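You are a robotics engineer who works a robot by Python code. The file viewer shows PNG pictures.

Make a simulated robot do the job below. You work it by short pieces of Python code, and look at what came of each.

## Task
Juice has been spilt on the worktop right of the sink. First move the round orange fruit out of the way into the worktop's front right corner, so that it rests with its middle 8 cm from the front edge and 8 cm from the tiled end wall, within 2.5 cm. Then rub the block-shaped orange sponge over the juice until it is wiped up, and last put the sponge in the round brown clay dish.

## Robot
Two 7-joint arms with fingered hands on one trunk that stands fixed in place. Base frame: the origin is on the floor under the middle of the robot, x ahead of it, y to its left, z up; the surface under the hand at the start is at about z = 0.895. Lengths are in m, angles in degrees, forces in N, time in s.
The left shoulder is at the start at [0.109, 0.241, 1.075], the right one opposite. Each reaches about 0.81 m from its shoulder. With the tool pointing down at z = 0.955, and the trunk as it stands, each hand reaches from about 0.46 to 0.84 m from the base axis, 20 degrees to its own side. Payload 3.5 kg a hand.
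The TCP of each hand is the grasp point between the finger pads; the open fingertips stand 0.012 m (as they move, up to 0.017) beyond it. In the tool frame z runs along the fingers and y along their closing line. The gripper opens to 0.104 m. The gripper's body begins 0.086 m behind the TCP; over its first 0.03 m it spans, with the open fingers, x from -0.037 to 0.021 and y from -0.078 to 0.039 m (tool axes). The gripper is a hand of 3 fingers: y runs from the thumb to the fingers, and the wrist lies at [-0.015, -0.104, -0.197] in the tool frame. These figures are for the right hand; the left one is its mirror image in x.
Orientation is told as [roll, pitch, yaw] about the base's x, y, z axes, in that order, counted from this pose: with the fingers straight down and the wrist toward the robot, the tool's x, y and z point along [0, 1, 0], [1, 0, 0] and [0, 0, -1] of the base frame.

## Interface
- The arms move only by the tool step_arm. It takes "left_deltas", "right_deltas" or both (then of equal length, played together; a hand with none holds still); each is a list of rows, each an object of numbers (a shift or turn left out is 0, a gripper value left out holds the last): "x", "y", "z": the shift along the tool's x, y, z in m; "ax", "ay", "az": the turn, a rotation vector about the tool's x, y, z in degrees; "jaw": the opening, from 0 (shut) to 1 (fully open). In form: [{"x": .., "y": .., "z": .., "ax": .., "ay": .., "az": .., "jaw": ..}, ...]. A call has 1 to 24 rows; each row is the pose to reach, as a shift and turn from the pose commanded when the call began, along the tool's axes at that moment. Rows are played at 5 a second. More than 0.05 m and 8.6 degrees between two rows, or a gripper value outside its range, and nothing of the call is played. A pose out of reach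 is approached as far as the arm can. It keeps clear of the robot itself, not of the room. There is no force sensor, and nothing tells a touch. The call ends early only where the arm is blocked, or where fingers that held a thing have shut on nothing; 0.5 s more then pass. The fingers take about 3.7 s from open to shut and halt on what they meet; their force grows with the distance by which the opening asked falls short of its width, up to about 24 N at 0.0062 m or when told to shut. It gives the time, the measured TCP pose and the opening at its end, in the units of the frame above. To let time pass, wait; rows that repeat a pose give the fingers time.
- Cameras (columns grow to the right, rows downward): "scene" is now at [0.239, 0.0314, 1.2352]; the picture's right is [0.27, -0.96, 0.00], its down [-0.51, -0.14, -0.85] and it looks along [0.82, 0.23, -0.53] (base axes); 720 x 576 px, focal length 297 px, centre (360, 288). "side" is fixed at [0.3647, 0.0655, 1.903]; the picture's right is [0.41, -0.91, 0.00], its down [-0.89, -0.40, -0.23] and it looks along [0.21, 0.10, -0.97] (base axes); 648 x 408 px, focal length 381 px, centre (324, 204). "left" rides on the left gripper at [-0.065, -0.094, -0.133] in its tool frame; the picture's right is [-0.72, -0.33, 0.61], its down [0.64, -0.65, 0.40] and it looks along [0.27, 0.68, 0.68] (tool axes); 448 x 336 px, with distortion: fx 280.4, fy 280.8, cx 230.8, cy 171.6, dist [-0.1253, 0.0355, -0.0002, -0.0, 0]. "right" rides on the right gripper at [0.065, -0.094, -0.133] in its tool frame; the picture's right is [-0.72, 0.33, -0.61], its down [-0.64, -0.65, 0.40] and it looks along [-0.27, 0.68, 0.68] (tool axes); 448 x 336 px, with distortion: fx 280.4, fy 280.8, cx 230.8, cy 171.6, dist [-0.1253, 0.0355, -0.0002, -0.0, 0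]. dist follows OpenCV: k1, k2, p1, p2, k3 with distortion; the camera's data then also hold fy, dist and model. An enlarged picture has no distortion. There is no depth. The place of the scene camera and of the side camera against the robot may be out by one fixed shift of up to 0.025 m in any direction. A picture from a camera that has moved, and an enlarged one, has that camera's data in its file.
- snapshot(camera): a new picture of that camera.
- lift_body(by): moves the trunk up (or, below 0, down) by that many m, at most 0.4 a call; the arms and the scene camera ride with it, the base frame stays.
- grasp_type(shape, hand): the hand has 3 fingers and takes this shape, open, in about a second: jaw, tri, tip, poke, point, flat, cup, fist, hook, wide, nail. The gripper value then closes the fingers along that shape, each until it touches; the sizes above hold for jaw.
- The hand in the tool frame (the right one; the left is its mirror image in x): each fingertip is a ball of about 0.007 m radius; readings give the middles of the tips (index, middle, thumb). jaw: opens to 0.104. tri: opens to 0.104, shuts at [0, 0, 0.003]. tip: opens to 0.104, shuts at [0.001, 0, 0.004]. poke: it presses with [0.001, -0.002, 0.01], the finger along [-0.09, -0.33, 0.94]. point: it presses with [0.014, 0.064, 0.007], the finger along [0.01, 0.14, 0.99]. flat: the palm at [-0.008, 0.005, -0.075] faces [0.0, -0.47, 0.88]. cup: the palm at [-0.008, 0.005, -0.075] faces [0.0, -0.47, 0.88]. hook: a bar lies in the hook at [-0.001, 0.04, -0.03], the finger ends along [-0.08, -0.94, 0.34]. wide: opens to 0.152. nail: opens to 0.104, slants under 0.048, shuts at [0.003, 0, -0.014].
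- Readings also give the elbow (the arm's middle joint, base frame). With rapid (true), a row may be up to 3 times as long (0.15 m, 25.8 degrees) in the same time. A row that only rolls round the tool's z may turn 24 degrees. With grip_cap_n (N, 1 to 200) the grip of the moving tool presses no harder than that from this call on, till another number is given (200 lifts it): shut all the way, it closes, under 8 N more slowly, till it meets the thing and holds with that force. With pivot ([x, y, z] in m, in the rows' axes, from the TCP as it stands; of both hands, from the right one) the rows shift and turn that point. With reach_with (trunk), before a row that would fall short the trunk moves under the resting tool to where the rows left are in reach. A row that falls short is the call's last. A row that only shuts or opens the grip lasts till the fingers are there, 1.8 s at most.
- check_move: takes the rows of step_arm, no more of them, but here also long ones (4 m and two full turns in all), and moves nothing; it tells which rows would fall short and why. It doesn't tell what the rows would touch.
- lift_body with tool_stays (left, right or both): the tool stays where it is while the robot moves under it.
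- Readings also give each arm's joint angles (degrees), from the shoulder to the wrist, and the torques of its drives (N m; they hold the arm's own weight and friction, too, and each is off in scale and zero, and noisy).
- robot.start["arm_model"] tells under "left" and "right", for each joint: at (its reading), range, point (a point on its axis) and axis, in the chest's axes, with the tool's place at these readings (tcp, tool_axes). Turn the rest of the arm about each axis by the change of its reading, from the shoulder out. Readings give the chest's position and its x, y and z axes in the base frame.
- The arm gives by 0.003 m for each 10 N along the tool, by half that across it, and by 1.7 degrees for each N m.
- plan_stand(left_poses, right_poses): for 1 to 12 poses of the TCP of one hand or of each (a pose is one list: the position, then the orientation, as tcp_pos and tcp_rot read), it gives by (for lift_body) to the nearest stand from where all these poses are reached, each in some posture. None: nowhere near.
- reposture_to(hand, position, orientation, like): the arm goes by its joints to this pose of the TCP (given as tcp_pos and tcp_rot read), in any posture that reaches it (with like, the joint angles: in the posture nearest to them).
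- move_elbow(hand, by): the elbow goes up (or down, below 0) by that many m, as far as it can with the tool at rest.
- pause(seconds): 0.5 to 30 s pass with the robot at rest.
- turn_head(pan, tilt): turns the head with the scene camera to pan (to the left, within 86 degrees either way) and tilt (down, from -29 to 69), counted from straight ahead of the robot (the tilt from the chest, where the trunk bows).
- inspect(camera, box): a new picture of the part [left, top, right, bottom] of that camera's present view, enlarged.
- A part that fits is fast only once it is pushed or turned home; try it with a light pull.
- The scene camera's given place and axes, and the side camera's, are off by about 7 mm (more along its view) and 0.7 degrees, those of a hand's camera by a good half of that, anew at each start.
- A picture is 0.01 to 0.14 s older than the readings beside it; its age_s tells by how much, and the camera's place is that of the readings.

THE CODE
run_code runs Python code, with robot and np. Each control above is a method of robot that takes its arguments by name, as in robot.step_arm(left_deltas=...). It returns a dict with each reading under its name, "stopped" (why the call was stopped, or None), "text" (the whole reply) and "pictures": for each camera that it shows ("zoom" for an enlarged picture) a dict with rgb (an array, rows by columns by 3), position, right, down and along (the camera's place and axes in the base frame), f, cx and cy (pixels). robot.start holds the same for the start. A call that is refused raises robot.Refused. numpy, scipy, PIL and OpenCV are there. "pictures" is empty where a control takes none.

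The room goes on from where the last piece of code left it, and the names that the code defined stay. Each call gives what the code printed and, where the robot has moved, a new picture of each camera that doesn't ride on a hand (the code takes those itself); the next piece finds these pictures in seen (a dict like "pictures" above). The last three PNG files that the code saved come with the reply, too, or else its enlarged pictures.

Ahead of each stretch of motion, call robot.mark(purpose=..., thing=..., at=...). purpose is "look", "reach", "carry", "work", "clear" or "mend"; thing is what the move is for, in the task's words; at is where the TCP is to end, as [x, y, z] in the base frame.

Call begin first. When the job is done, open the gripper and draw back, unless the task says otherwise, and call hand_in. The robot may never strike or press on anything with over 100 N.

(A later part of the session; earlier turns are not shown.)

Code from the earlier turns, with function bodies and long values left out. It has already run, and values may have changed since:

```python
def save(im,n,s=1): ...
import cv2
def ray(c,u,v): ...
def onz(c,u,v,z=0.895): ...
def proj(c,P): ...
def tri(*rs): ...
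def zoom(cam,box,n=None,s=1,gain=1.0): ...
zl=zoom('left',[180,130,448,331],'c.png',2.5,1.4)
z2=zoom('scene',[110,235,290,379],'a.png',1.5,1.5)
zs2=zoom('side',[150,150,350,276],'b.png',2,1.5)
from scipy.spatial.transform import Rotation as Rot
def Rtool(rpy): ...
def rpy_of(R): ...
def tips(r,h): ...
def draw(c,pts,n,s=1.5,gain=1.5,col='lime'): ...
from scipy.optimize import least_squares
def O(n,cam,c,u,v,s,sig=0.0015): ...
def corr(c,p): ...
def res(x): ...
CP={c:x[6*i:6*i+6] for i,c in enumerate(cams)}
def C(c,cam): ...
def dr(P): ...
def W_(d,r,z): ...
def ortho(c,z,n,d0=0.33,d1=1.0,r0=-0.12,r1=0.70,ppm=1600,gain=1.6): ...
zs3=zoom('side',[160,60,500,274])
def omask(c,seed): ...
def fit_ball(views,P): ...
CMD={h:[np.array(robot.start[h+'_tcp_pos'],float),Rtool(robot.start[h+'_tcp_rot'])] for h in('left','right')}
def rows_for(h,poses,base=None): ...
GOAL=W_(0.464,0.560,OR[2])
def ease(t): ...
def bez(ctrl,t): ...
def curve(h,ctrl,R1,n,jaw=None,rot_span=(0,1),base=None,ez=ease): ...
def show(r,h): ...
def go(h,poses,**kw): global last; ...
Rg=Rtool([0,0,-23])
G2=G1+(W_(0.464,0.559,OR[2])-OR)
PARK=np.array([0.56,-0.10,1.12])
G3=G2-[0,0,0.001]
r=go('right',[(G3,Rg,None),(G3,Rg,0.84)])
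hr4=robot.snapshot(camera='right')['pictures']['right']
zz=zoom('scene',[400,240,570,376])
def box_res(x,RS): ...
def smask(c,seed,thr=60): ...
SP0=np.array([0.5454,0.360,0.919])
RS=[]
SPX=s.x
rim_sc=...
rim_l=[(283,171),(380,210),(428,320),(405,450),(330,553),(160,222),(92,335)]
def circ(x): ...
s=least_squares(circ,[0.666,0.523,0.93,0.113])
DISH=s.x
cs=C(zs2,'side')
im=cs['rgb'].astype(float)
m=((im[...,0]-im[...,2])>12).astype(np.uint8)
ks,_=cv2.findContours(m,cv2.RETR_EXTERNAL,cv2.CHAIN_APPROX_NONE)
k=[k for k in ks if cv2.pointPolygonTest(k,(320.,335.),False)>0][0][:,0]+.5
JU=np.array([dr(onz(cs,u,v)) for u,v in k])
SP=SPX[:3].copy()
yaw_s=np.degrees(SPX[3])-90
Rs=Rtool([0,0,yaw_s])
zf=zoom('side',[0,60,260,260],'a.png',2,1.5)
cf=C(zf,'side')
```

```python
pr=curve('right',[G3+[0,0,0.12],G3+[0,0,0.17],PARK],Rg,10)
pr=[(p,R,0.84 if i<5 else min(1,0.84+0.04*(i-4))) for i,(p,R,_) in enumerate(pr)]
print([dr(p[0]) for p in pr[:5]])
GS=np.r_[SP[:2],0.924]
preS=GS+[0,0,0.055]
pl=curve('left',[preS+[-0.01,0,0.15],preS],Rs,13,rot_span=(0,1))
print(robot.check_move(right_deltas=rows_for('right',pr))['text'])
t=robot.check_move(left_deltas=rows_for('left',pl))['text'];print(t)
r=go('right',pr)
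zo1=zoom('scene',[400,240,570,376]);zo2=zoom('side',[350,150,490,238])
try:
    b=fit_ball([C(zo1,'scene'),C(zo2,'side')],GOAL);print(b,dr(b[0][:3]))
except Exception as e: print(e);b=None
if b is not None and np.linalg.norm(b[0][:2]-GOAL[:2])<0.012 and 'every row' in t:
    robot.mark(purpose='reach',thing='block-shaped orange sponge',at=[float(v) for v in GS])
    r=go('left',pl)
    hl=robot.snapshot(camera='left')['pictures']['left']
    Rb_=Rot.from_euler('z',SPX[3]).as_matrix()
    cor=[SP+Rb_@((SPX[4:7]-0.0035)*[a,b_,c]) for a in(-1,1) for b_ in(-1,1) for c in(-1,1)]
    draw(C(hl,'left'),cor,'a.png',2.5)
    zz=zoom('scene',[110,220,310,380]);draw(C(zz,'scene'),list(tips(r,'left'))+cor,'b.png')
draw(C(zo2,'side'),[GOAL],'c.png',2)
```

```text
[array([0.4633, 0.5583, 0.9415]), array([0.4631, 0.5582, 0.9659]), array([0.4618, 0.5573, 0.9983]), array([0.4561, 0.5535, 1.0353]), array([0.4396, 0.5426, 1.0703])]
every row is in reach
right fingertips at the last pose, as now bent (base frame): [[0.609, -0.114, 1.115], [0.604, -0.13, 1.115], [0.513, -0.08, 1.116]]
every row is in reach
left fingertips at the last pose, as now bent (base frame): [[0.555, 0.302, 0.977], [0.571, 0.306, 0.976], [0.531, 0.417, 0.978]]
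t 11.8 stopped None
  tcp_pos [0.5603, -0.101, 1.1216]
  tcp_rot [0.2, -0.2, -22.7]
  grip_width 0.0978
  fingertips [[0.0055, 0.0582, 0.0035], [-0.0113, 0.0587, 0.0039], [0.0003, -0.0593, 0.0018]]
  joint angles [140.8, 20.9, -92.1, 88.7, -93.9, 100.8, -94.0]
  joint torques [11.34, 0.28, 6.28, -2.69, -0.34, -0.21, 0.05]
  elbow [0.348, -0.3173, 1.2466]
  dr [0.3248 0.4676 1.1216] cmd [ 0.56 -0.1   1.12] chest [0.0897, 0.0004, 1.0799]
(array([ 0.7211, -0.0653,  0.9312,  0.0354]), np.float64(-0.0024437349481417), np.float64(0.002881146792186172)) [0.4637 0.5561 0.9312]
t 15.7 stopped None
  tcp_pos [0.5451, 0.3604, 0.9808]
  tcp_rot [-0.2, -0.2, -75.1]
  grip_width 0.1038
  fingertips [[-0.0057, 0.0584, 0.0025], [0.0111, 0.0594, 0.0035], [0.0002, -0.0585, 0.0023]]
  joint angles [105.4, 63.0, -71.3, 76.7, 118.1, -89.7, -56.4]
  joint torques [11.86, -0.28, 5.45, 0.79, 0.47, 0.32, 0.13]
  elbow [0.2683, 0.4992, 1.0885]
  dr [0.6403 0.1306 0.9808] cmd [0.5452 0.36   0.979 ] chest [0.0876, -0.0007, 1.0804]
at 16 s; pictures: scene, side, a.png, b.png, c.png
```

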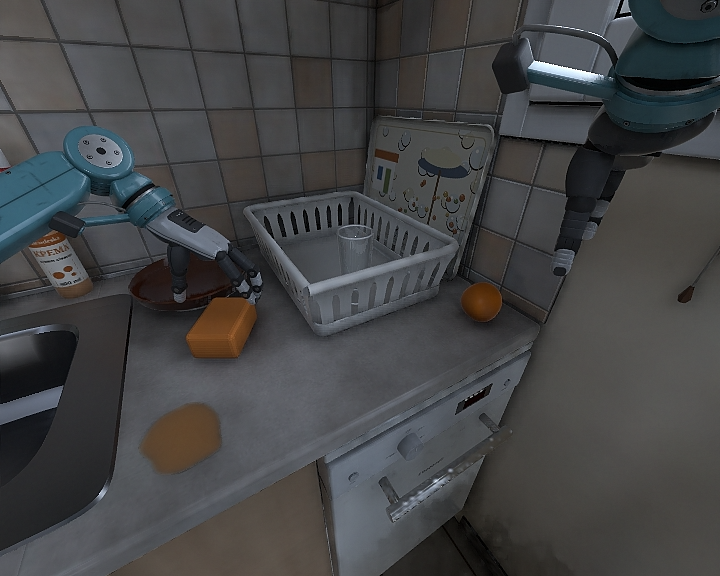

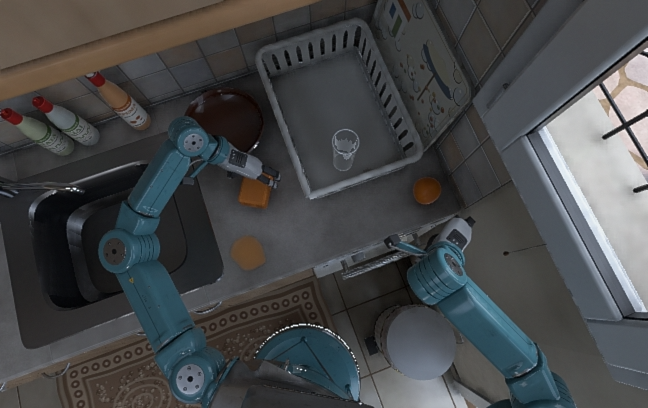

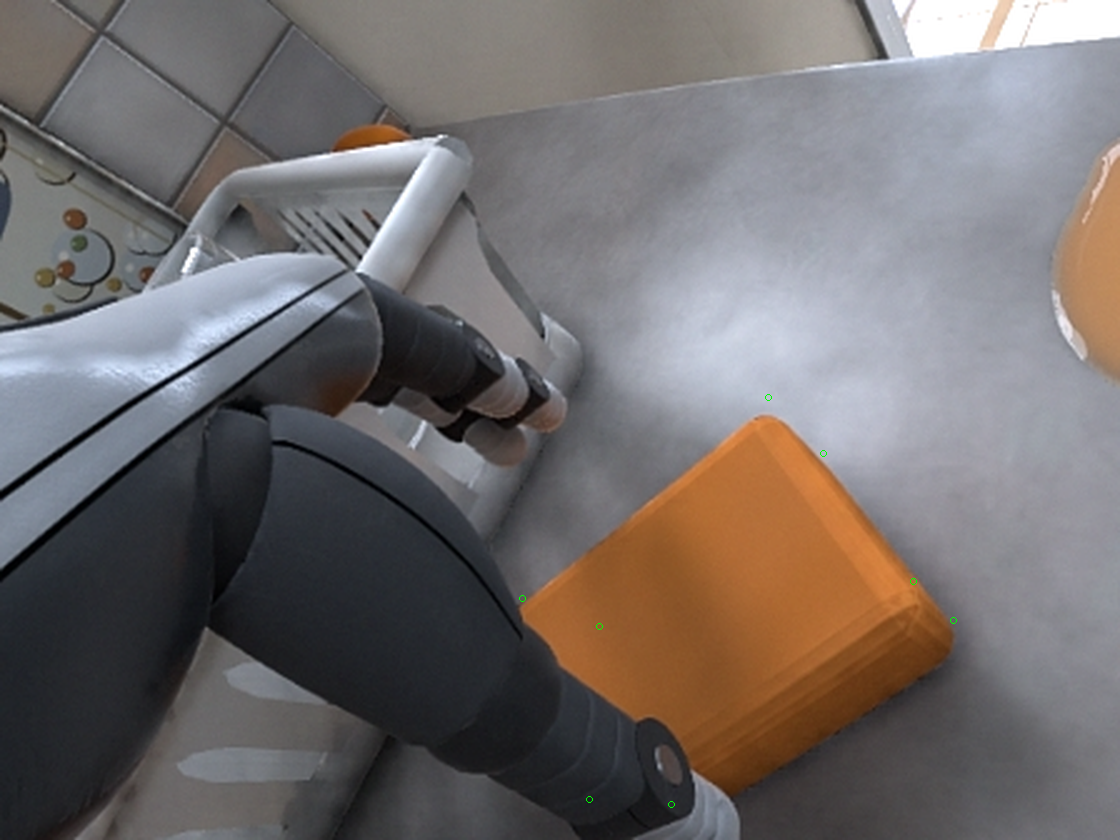

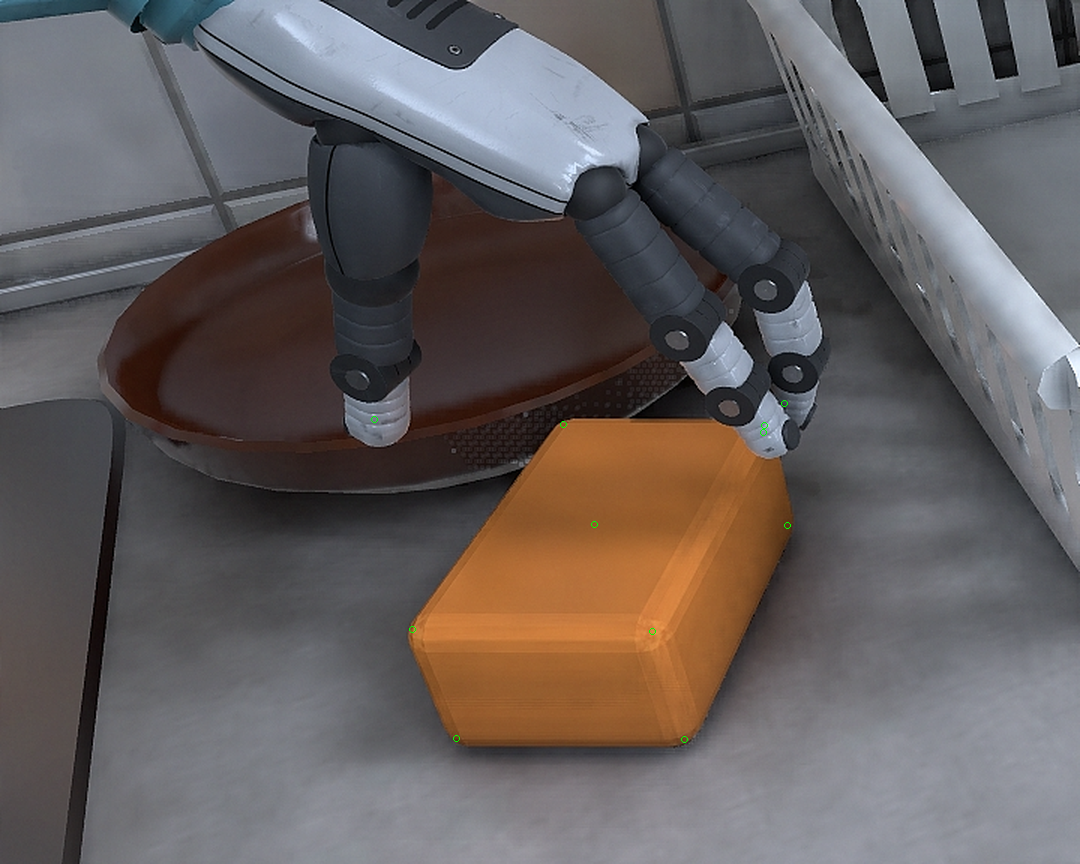

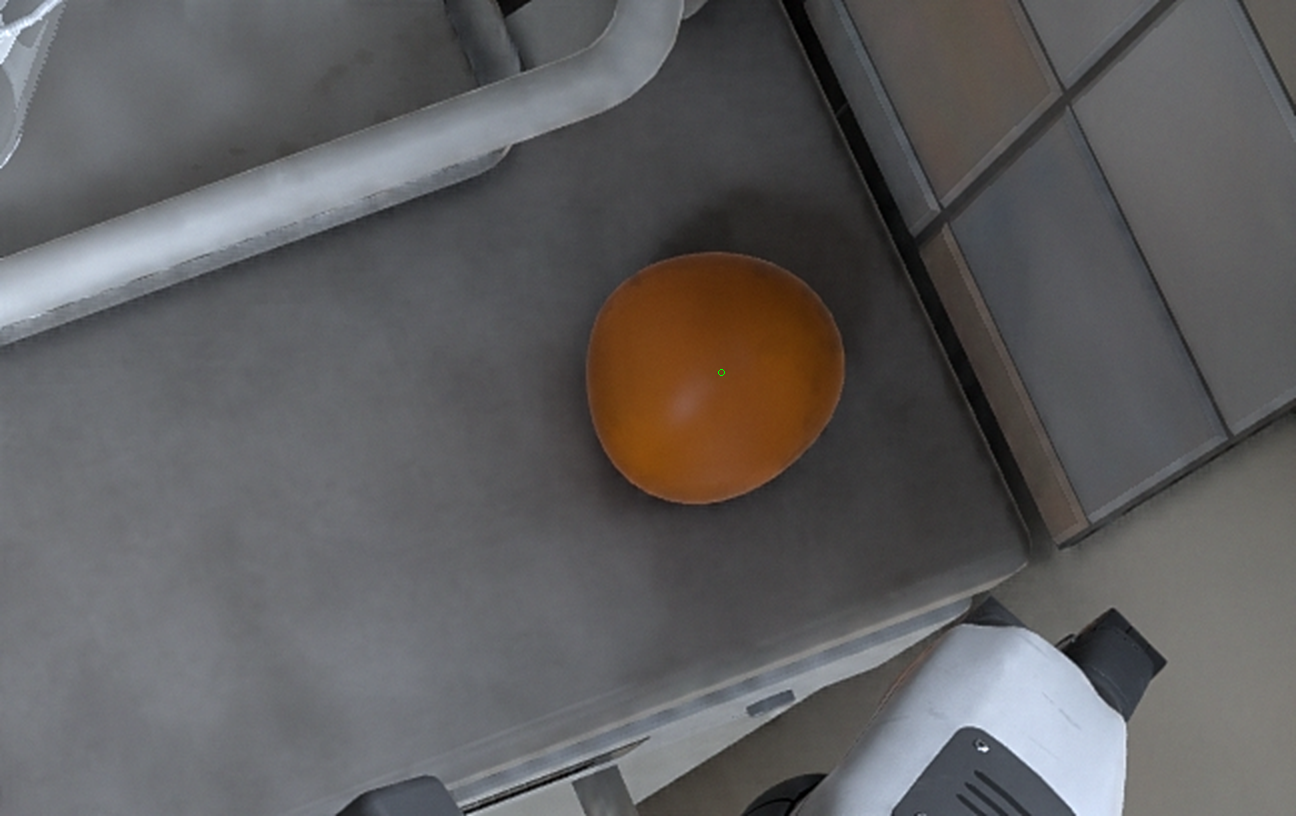

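```python
def CH(c,h,rr):
    Q=Rtool(rr[h+'_tcp_rot'])@Rtool(robot.start[h+'_tcp_rot']).T
    return corr(c,np.r_[Q@CP[h][:3],Q@CP[h][3:]])
c=CH(hl,'left',r)
print([proj(c,P)*2.5 for P in cor]);print([proj(hl,P)*2.5 for P in cor])
e=onz(c,765/2.5,420/2.5,0.942)-cor[1];e2=onz(c,908/2.5,605/2.5,0.942)-cor[3];print(e,e2)
if np.linalg.norm(e)<0.008:
    GS=np.r_[SP[:2]+[-0.001,0.001],0.923]
    poses=curve('left',[GS],Rs,4,jaw=(1,0.92));poses.append((GS,Rs,0.0))
    r=go('left',poses,grip_cap_n=20)
    hl2=robot.snapshot(camera='left')['pictures']['left'];r_grasp=r
    draw(CH(hl2,'left',r),cor,'a.png',2.5)
    zz=zoom('scene',[130,240,300,376]);draw(C(zz,'scene'),list(tips(r,'left'))+cor,'b.png')
```

```text
[array([815.6811, 472.303 ]), array([761.1414, 416.9751]), array([945.1191, 643.3246]), array([903.7404, 607.6125]), array([590.2836, 642.8209]), array([512.4897, 615.8453]), array([660.6327, 823.8111]), array([577.0532, 821.061 ])]
[array([810.0991, 465.4523]), array([756.3616, 411.8328]), array([936.4255, 629.5942]), array([895.0227, 594.0659]), array([591.602 , 634.4102]), array([515.8076, 608.1505]), array([662.2314, 808.9599]), array([581.3778, 805.4669])]
[-0.0008  0.0017  0.0002] [-0.0011 -0.0001  0.0002]
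t 21.6 stopped None
  tcp_pos [0.5432, 0.36, 0.9237]
  tcp_rot [-0.2, -0.2, -75.0]
  grip_width 0.0275
  fingertips [[-0.0058, 0.0318, 0.006], [0.0122, 0.0088, 0.0049], [-0.0027, -0.0197, 0.0008]]
  joint angles [99.8, 65.8, -74.8, 80.3, 118.6, -81.9, -60.3]
  joint torques [10.98, 0.71, 6.1, 0.39, 0.53, 0.19, 0.09]
  elbow [0.2578, 0.5025, 1.0706]
  dr [0.6387 0.1295 0.9237] cmd [0.5442 0.361  0.923 ] chest [0.0877, -0.0006, 1.0801]
at 22 s; pictures: scene, side, a.png, b.png
```

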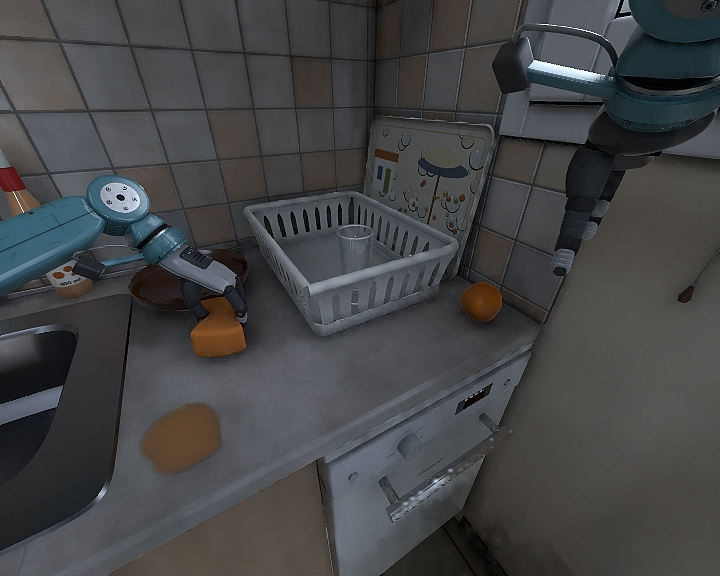

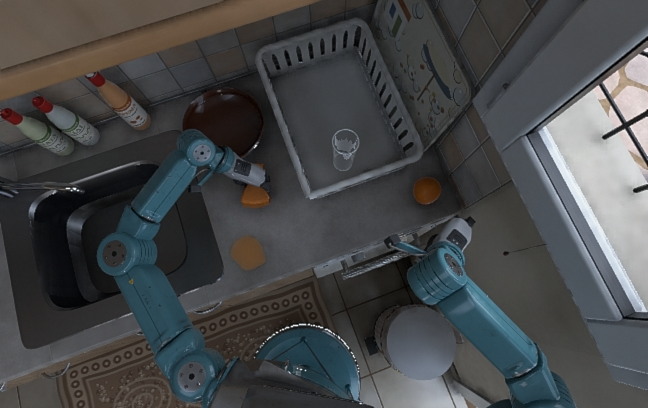

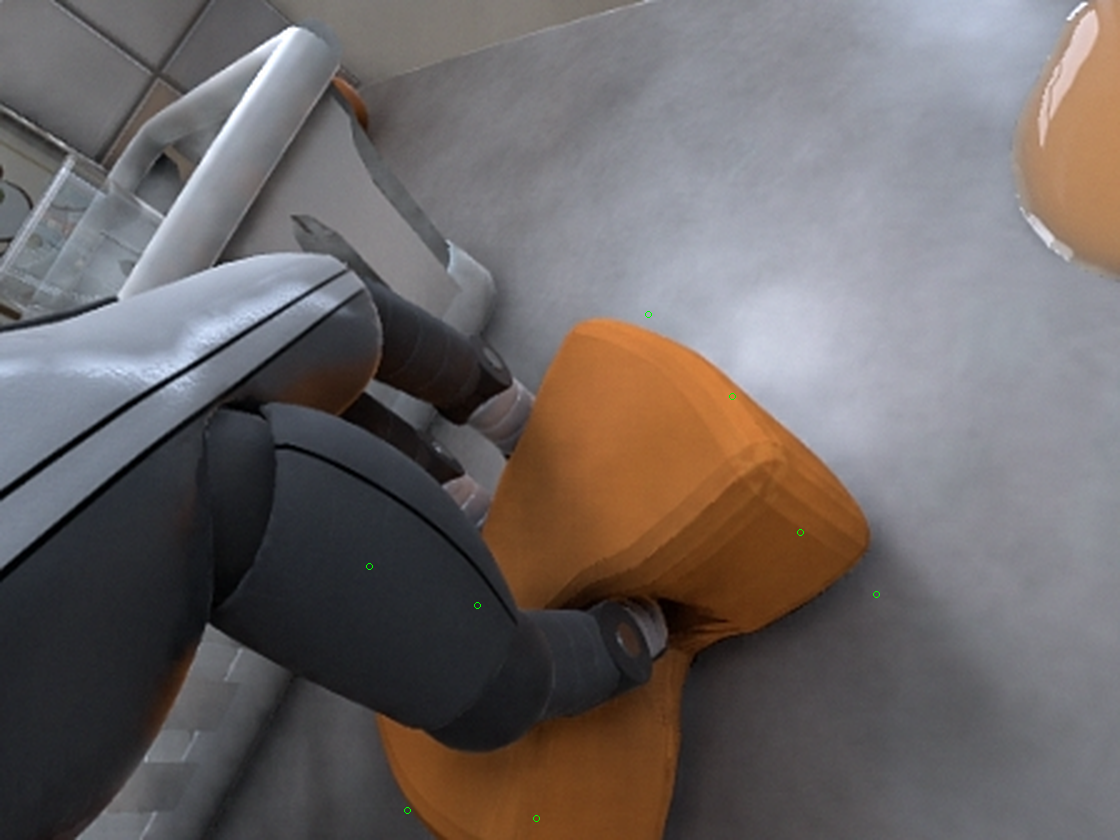

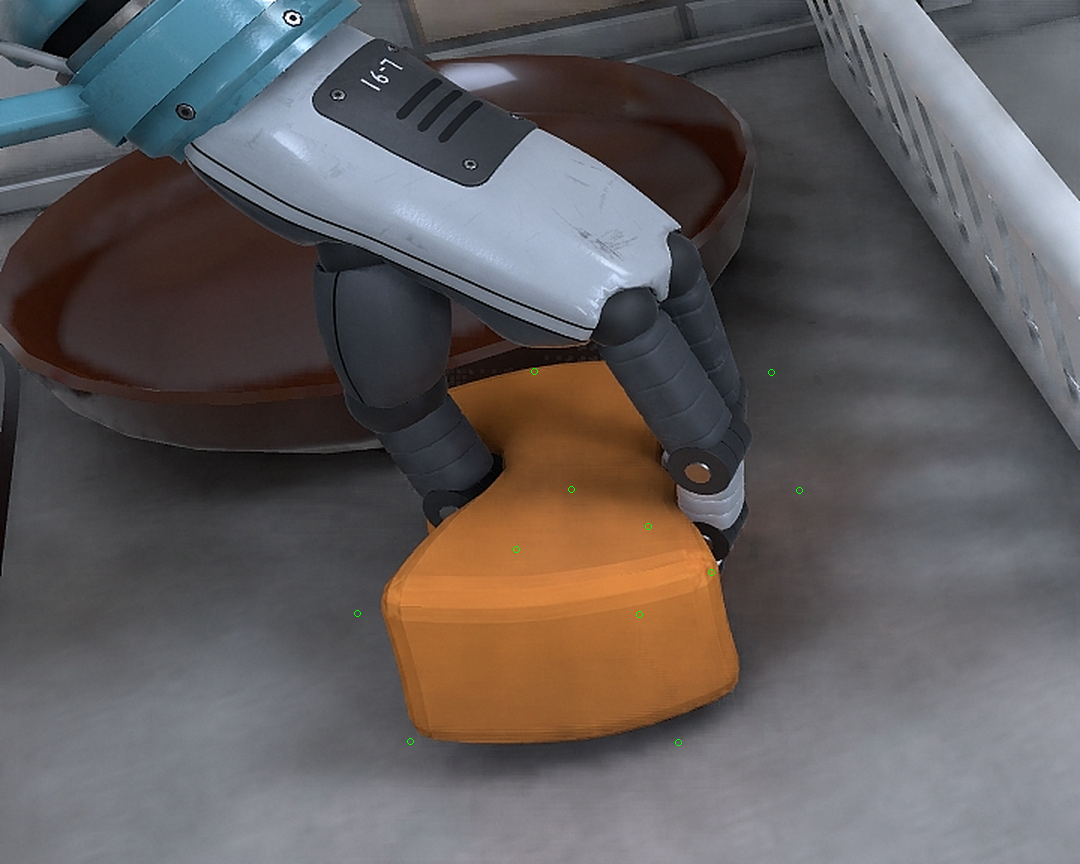

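```python
zq=zoom('side',[200,145,310,215]);draw(C(zq,'side'),list(tips(r,'left'))+cor,'a.png',2)
zq=zoom('left',[120,100,400,336]);draw(CH(zq,'left',r),list(tips(r,'left'))+cor,'b.png',2.5)
print(r['text'])
```

```text
time: 21.6
left_tcp_pos: [0.5432, 0.36, 0.9237]
left_tcp_rot: [-0.2, -0.2, -75.0]
left_grip_width: 0.0275
left_shape: jaw
left_fingertips: [[-0.0058, 0.0318, 0.006], [0.0122, 0.0088, 0.0049], [-0.0027, -0.0197, 0.0008]]
left_joint angles: [99.8, 65.8, -74.8, 80.3, 118.6, -81.9, -60.3]
left_joint torques: [10.98, 0.71, 6.1, 0.39, 0.53, 0.19, 0.09]
left_elbow: [0.2578, 0.5025, 1.0706]
right_tcp_pos: [0.5602, -0.1011, 1.1195]
right_tcp_rot: [0.2, -0.1, -22.7]
right_grip_width: 0.0991
right_shape: jaw
right_fingertips: [[0.0055, 0.0582, 0.0035], [-0.0113, 0.0587, 0.0039], [0.0003, -0.0593, 0.0018]]
right_joint angles: [140.6, 20.9, -92.1, 88.7, -93.9, 100.8, -94.0]
right_joint torques: [11.82, 0.79, 5.93, -2.56, -0.44, -0.31, 0.1]
right_elbow: [0.3446, -0.3217, 1.2463]
left joints allow a turn about the tool's z of: [110.0, -230.0]
trunk travel left (down, up): [-0.174, 0.58]
chest position: [0.0877, -0.0006, 1.0801]
chest axes: [[0.9684, 0.0, -0.2492], [0.0, 1.0, 0.0], [0.2492, 0.0, 0.9684]]
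head pan, tilt: [15.4, 32.2]
at 22 s; pictures: a.png, b.png
```

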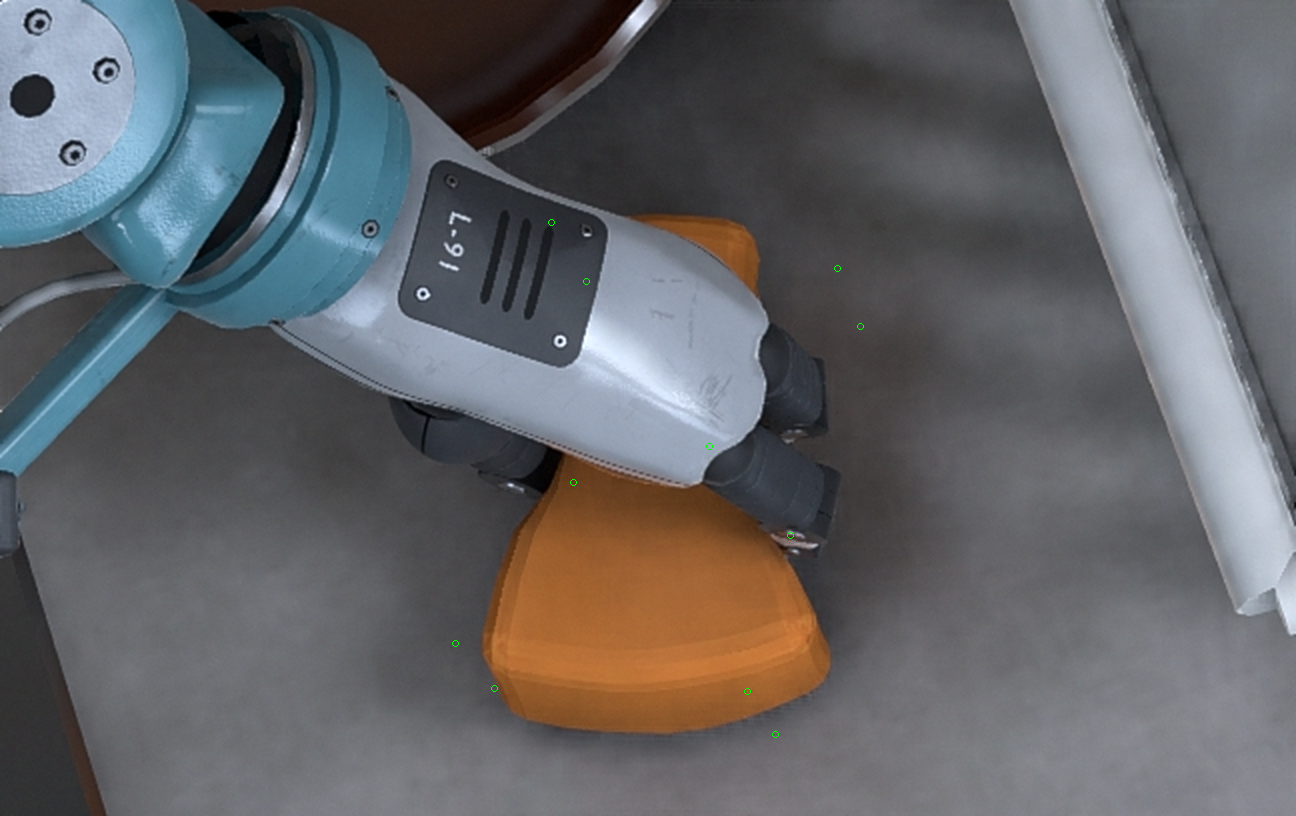

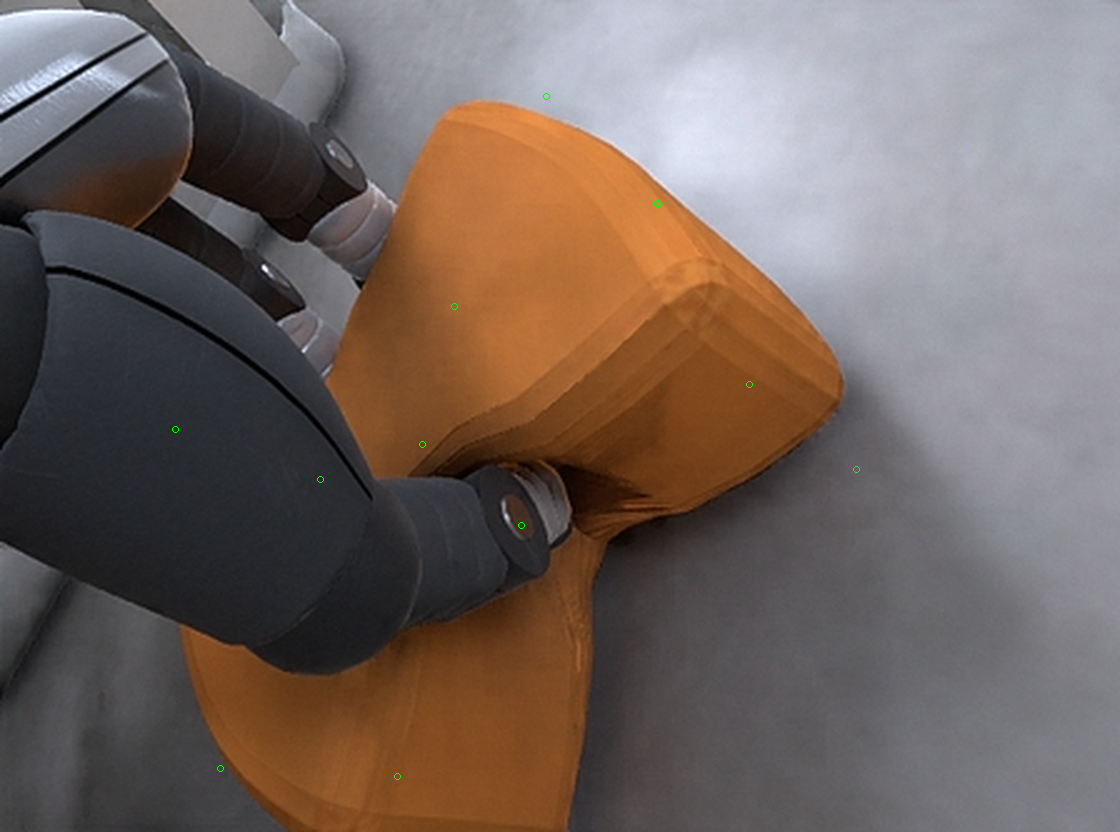

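```python
r=go('left',[(GS,Rs,0.44)])
zq=zoom('side',[200,145,310,215]);draw(C(zq,'side'),list(tips(r,'left'))+cor,'a.png',2)
hl3=robot.snapshot(camera='left')['pictures']['left'];r_grasp=r
draw(CH(hl3,'left',r),cor,'b.png',2.5)
zz=zoom('scene',[130,240,300,376]);draw(C(zz,'scene'),list(tips(r,'left'))+cor,'c.png')
```

```text
t 23.2 stopped None
  tcp_pos [0.5432, 0.3601, 0.9235]
  tcp_rot [-0.2, -0.2, -75.0]
  grip_width 0.0449
  fingertips [[-0.0061, 0.0296, 0.0042], [0.011, 0.0308, 0.0025], [-0.0003, -0.0269, 0.0024]]
  joint angles [99.8, 65.8, -74.8, 80.3, 118.6, -81.9, -60.3]
  joint torques [11.22, 0.31, 6.0, 0.23, 0.59, 0.23, 0.07]
  elbow [0.2578, 0.5025, 1.0706]
  dr [0.6387 0.1295 0.9235] cmd [0.5442 0.361  0.923 ] chest [0.0877, -0.0006, 1.0801]
at 23 s; pictures: scene, side, a.png, b.png, c.png
```

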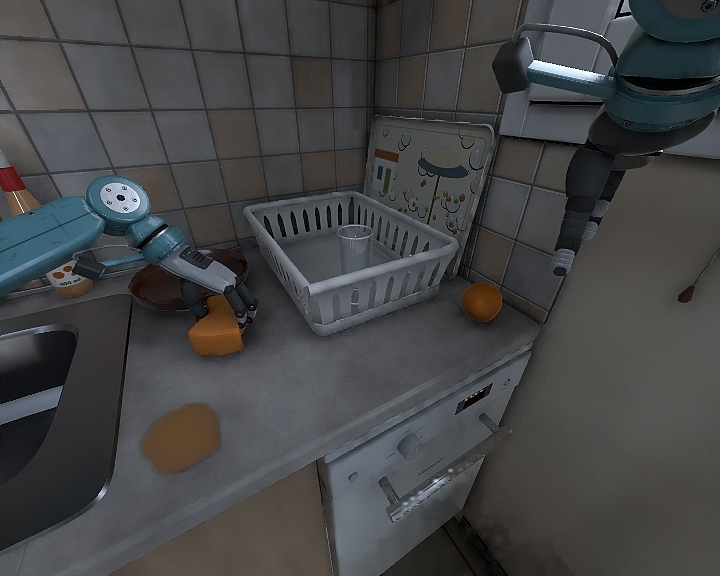

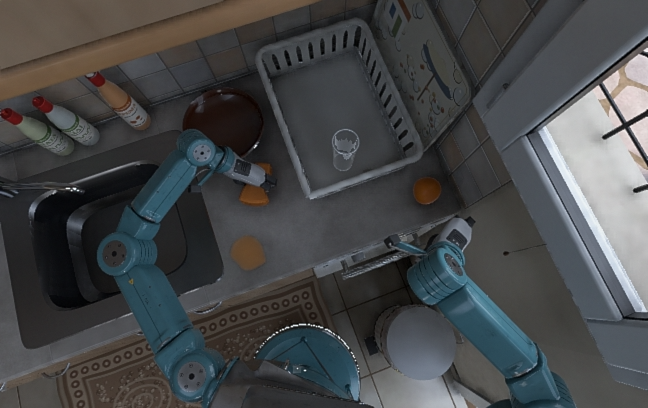

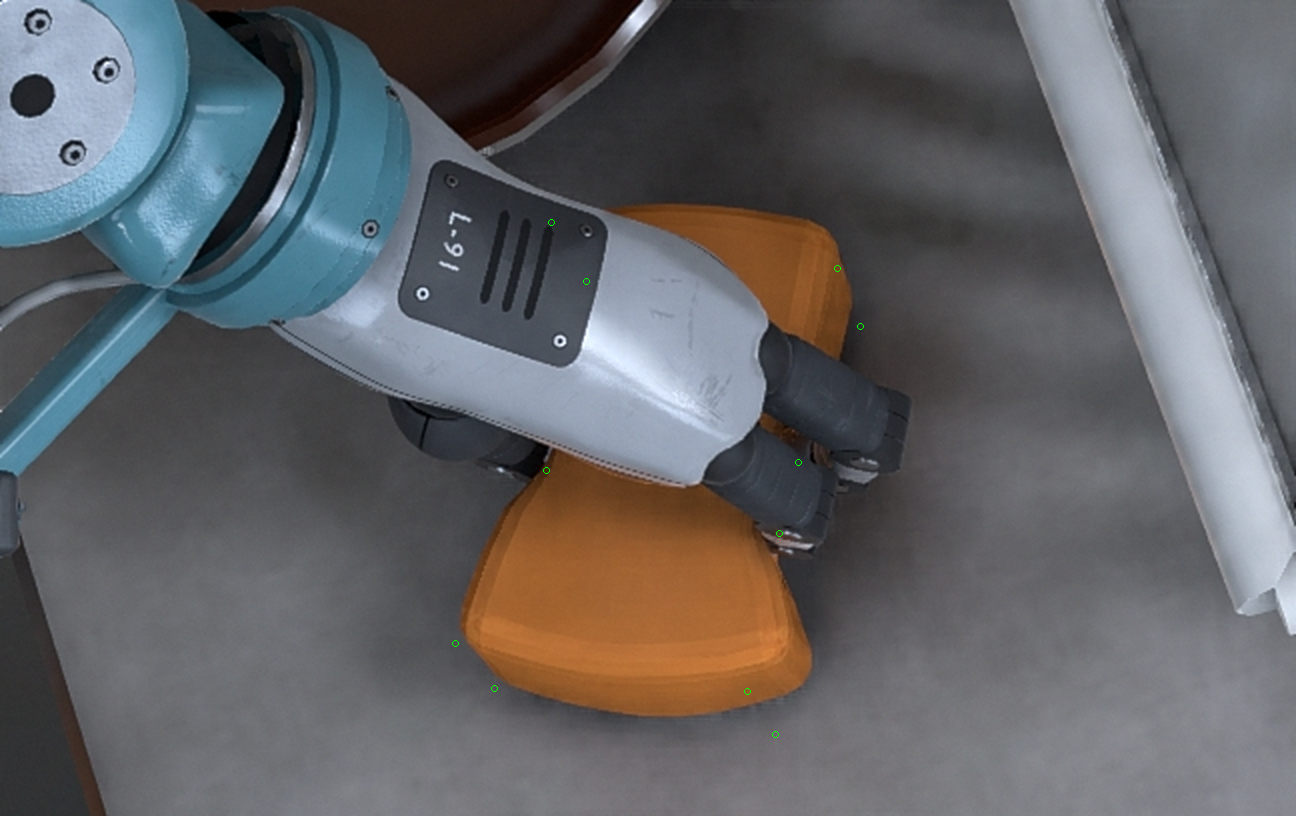

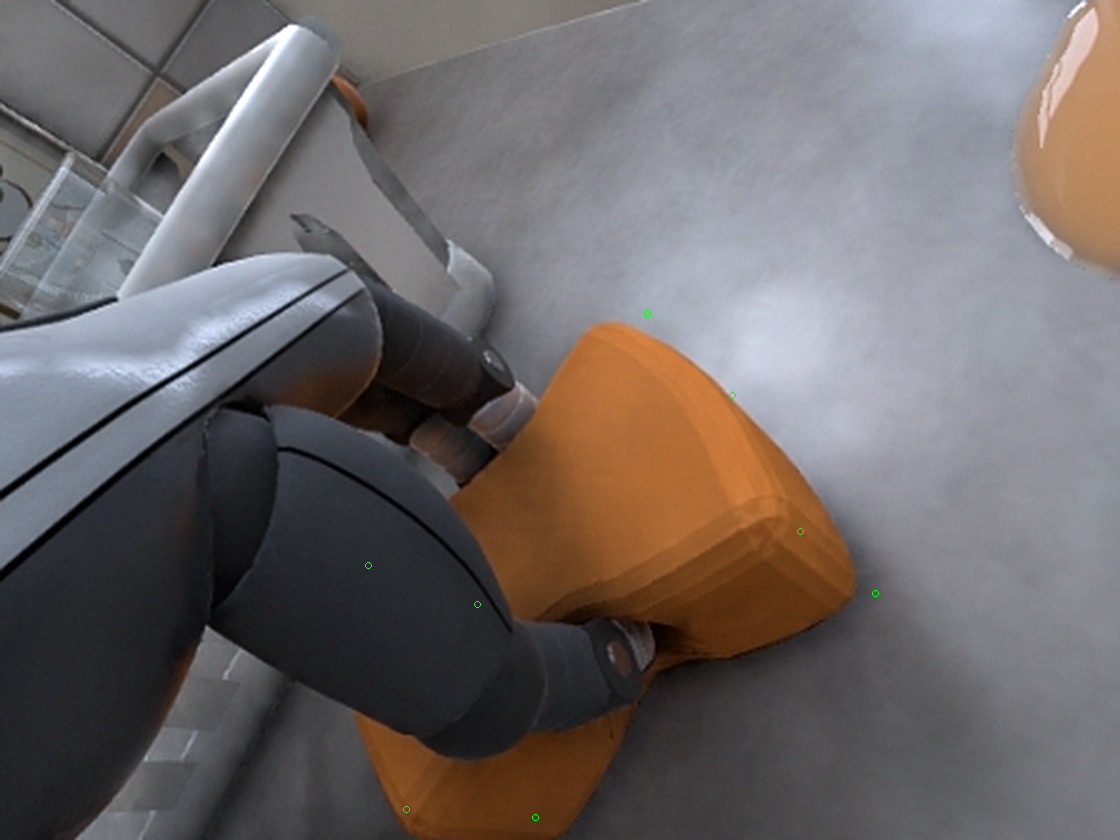

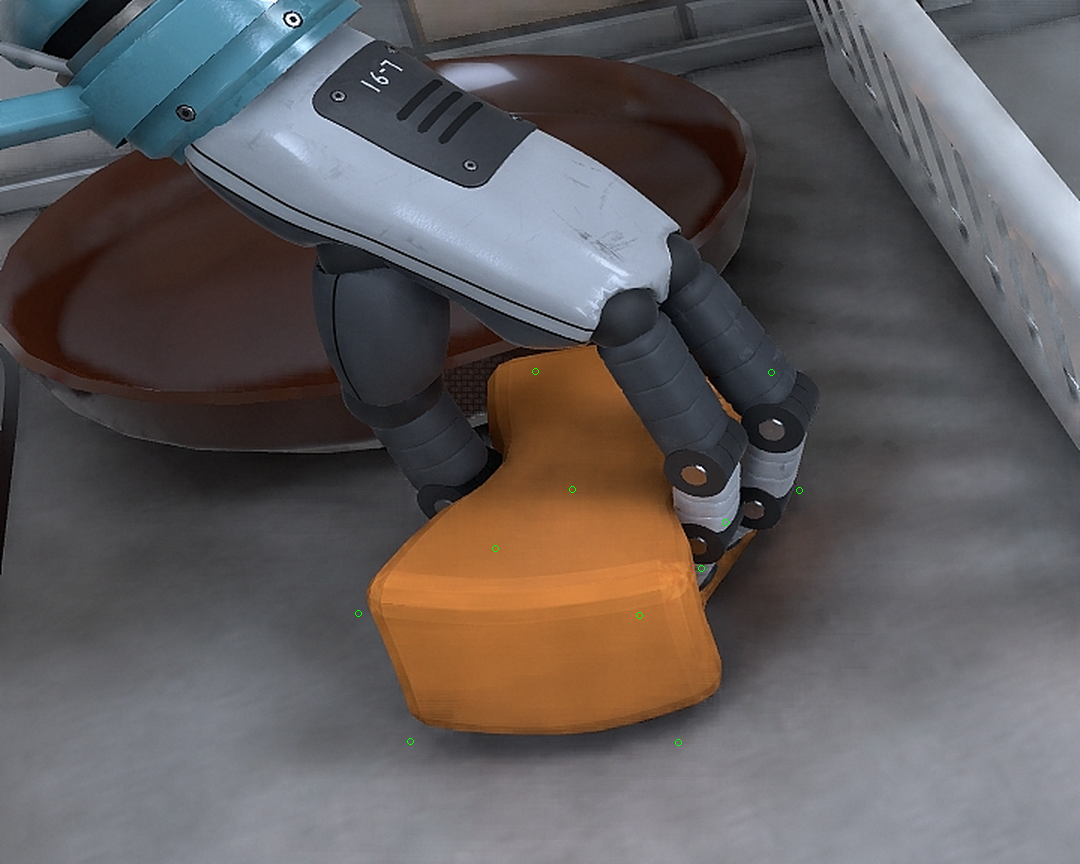

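```python
Rw=Rtool([0,0,-65]);ZW=0.916
W0=W_(0.468,0.050,ZW)
poses=curve('left',[GS+[0,0,0.045],W0+[0,0,0.06],W0],Rw,11)
t=robot.check_move(left_deltas=rows_for('left',poses))['text'];print(t)
if 'every row' in t:
    robot.mark(purpose='carry',thing='block-shaped orange sponge',at=[float(v) for v in W0])
    r=go('left',poses)
    hl4=robot.snapshot(camera='left')['pictures']['left']
    draw(CH(hl4,'left',r),[],'a.png',2.5)
    zz=zoom('scene',[70,340,320,540]);draw(C(zz,'scene'),list(tips(r,'left')),'b.png')
    zq=zoom('side',[190,210,310,286]);draw(C(zq,'side'),[],'c.png',2)
```

```text
every row is in reach
left fingertips at the last pose, as now bent (base frame): [[0.372, 0.27, 0.914], [0.388, 0.276, 0.914], [0.359, 0.312, 0.916]]
t 26.1 stopped None
  tcp_pos [0.3664, 0.2958, 0.9178]
  tcp_rot [0.1, -0.1, -65.2]
  grip_width 0.0382
  fingertips [[-0.0059, 0.0267, 0.0045], [0.0106, 0.028, 0.0045], [0.0, -0.0264, 0.0028]]
  joint angles [95.3, 97.3, -72.5, 134.3, 115.1, -62.7, -31.5]
  joint torques [3.05, 0.84, 4.24, -0.71, 0.29, 0.13, 0.03]
  elbow [0.0967, 0.5425, 1.0867]
  dr [0.4682 0.0499 0.9178] cmd [0.3663 0.2956 0.916 ] chest [0.0876, -0.0007, 1.0802]
at 26 s; pictures: scene, side, a.png, b.png, c.png
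```

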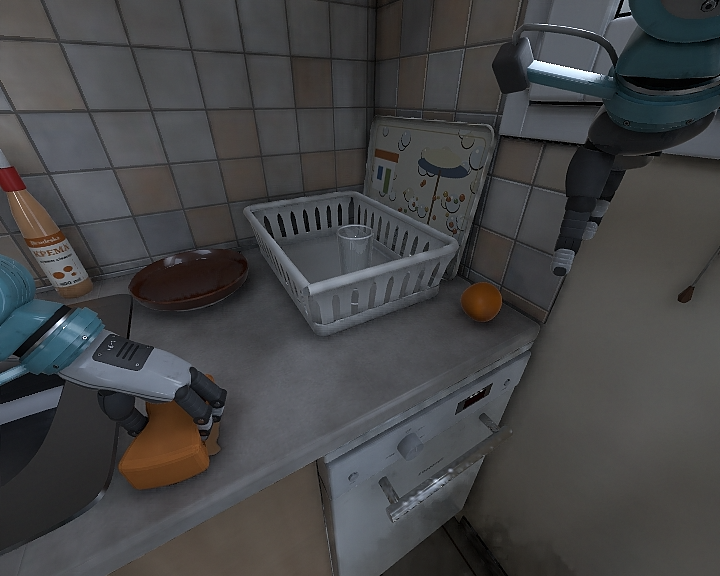

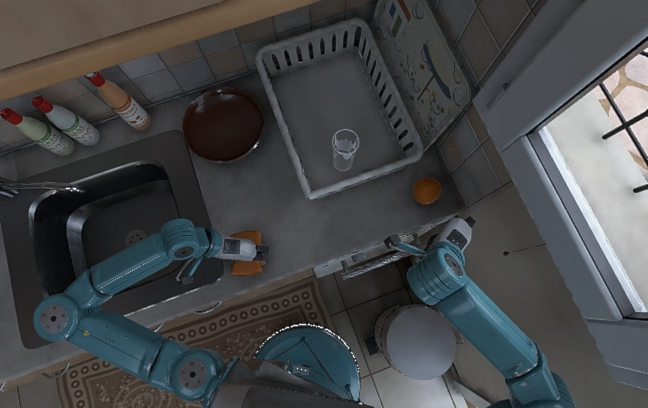

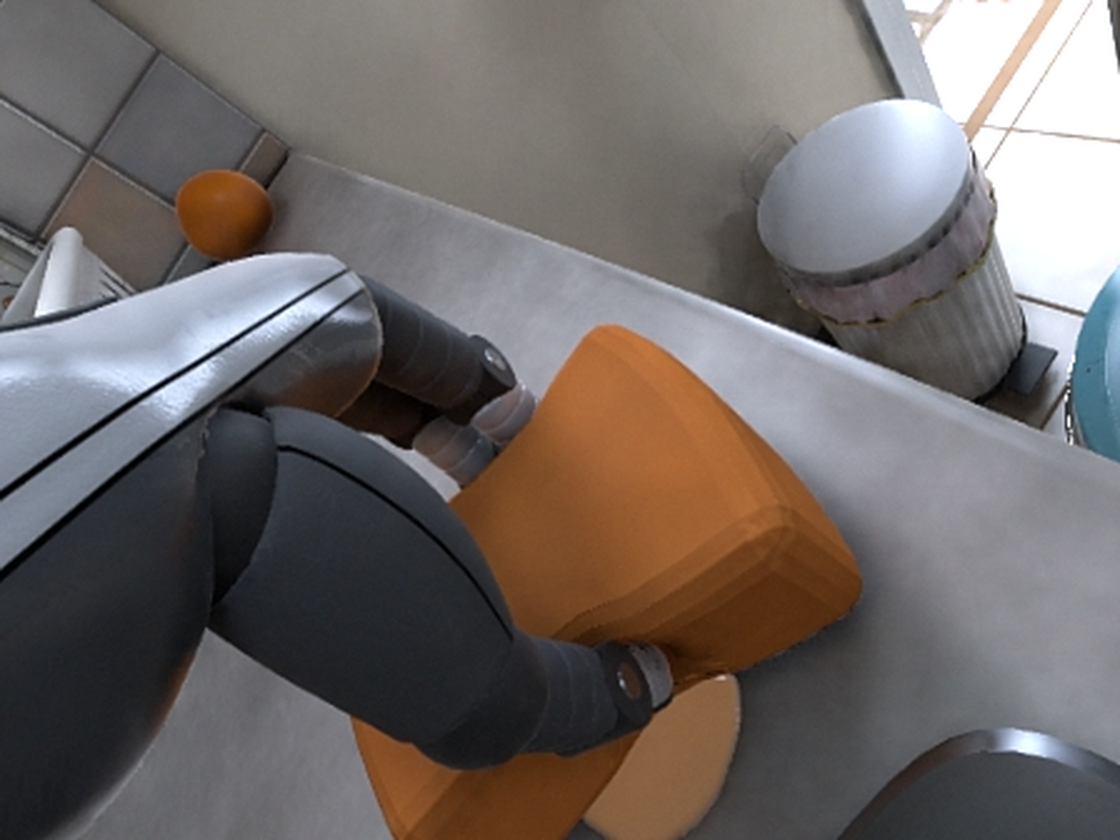

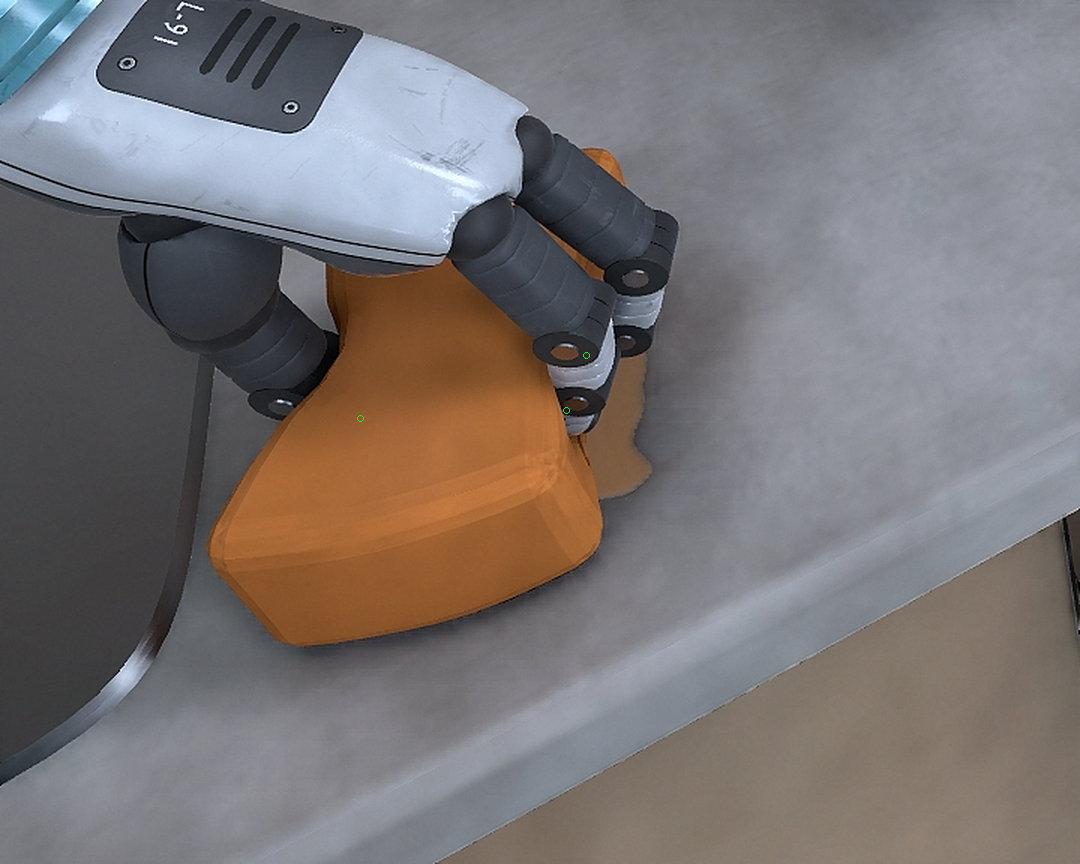

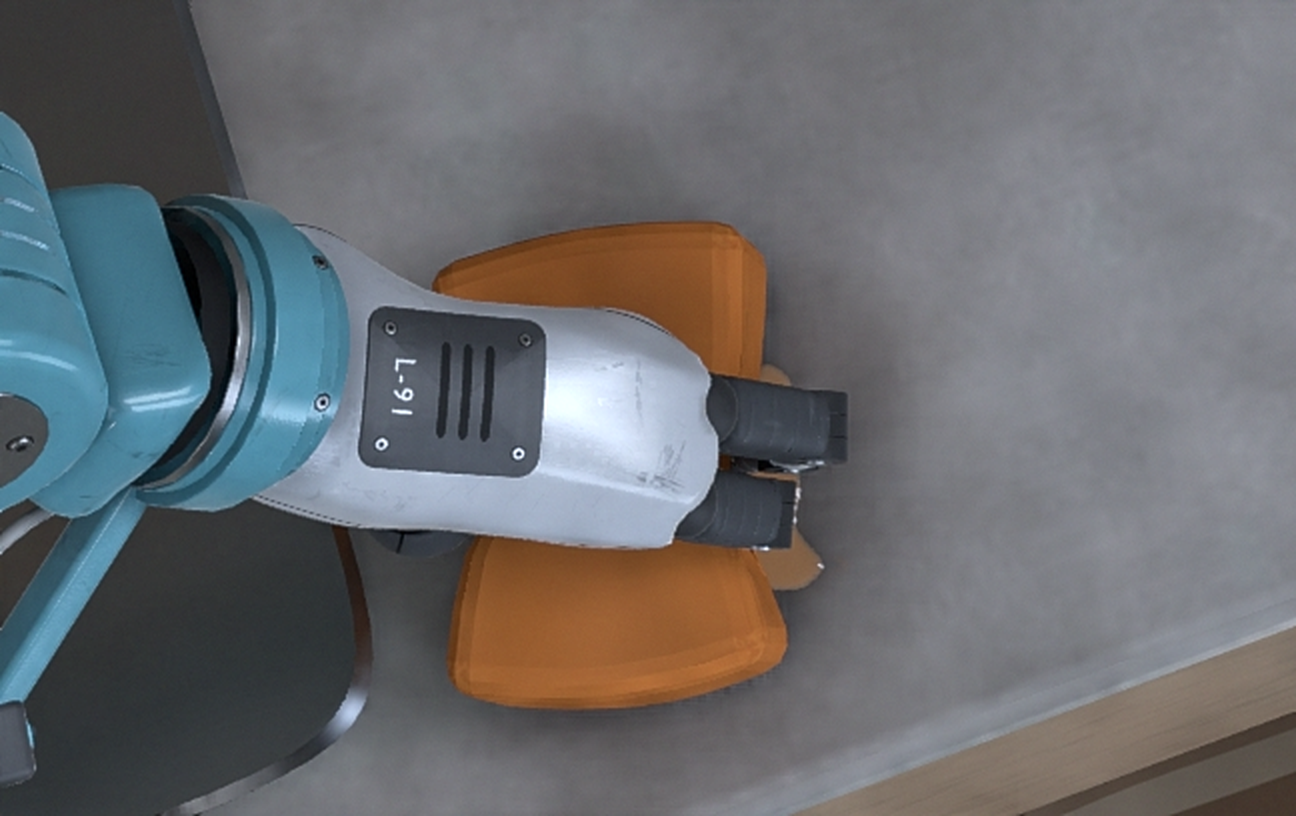

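```python
ZW=0.915
def oval(n,th0,th1,cd=0.484,cr=0.052,ad=0.034,ar=0.024,blend=3):
    p0,Rb=CMD['left'];y0=rpy_of(Rb)[2];out=[]
    for i in range(1,n+1):
        th=th0+(th1-th0)*i/n
        p=W_(cd+ad*np.sin(th),cr+ar*np.cos(th),ZW);w=min(1,i/blend)
        out.append((p0*(1-w)+p*w,Rtool([0,0,y0+(-61-y0)*w]),None))
    return out
poses=oval(24,np.radians(-90),np.radians(-90+690),blend=2)
t=robot.check_move(left_deltas=rows_for('left',poses))['text'];print(t)
if 'every row' in t:
    robot.mark(purpose='work',thing='juice',at=[float(v) for v in poses[-1][0]])
    r=go('left',poses)
def looks():
    hl4=robot.snapshot(camera='left')['pictures']['left']
    draw(CH(hl4,'left',last),[],'a.png',2.5)
    zz=zoom('scene',[70,330,320,530]);draw(C(zz,'scene'),list(tips(last,'left')),'b.png')
    zq=zoom('side',[180,200,320,288]);draw(C(zq,'side'),[],'c.png',2)
looks()
```

```text
every row is in reach
left fingertips at the last pose, as now bent (base frame): [[0.358, 0.267, 0.912], [0.373, 0.274, 0.912], [0.338, 0.316, 0.913]]
t 31.4 stopped None
  tcp_pos [0.3505, 0.2938, 0.9157]
  tcp_rot [-0.1, 0.1, -61.1]
  grip_width 0.0384
  fingertips [[-0.0059, 0.0267, 0.0045], [0.0106, 0.028, 0.0045], [-0.0008, -0.0276, 0.0023]]
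  joint angles [99.3, 101.3, -76.1, 139.3, 112.6, -61.1, -25.9]
  joint torques [3.19, 0.23, 4.53, -0.54, 0.44, 0.39, 0.11]
  elbow [0.0784, 0.5402, 1.0863]
  dr [0.4556 0.0401 0.9157] cmd [0.3497 0.2931 0.915 ] chest [0.0875, -0.0005, 1.0803]
at 31 s; pictures: scene, side, a.png, b.png, c.png
```

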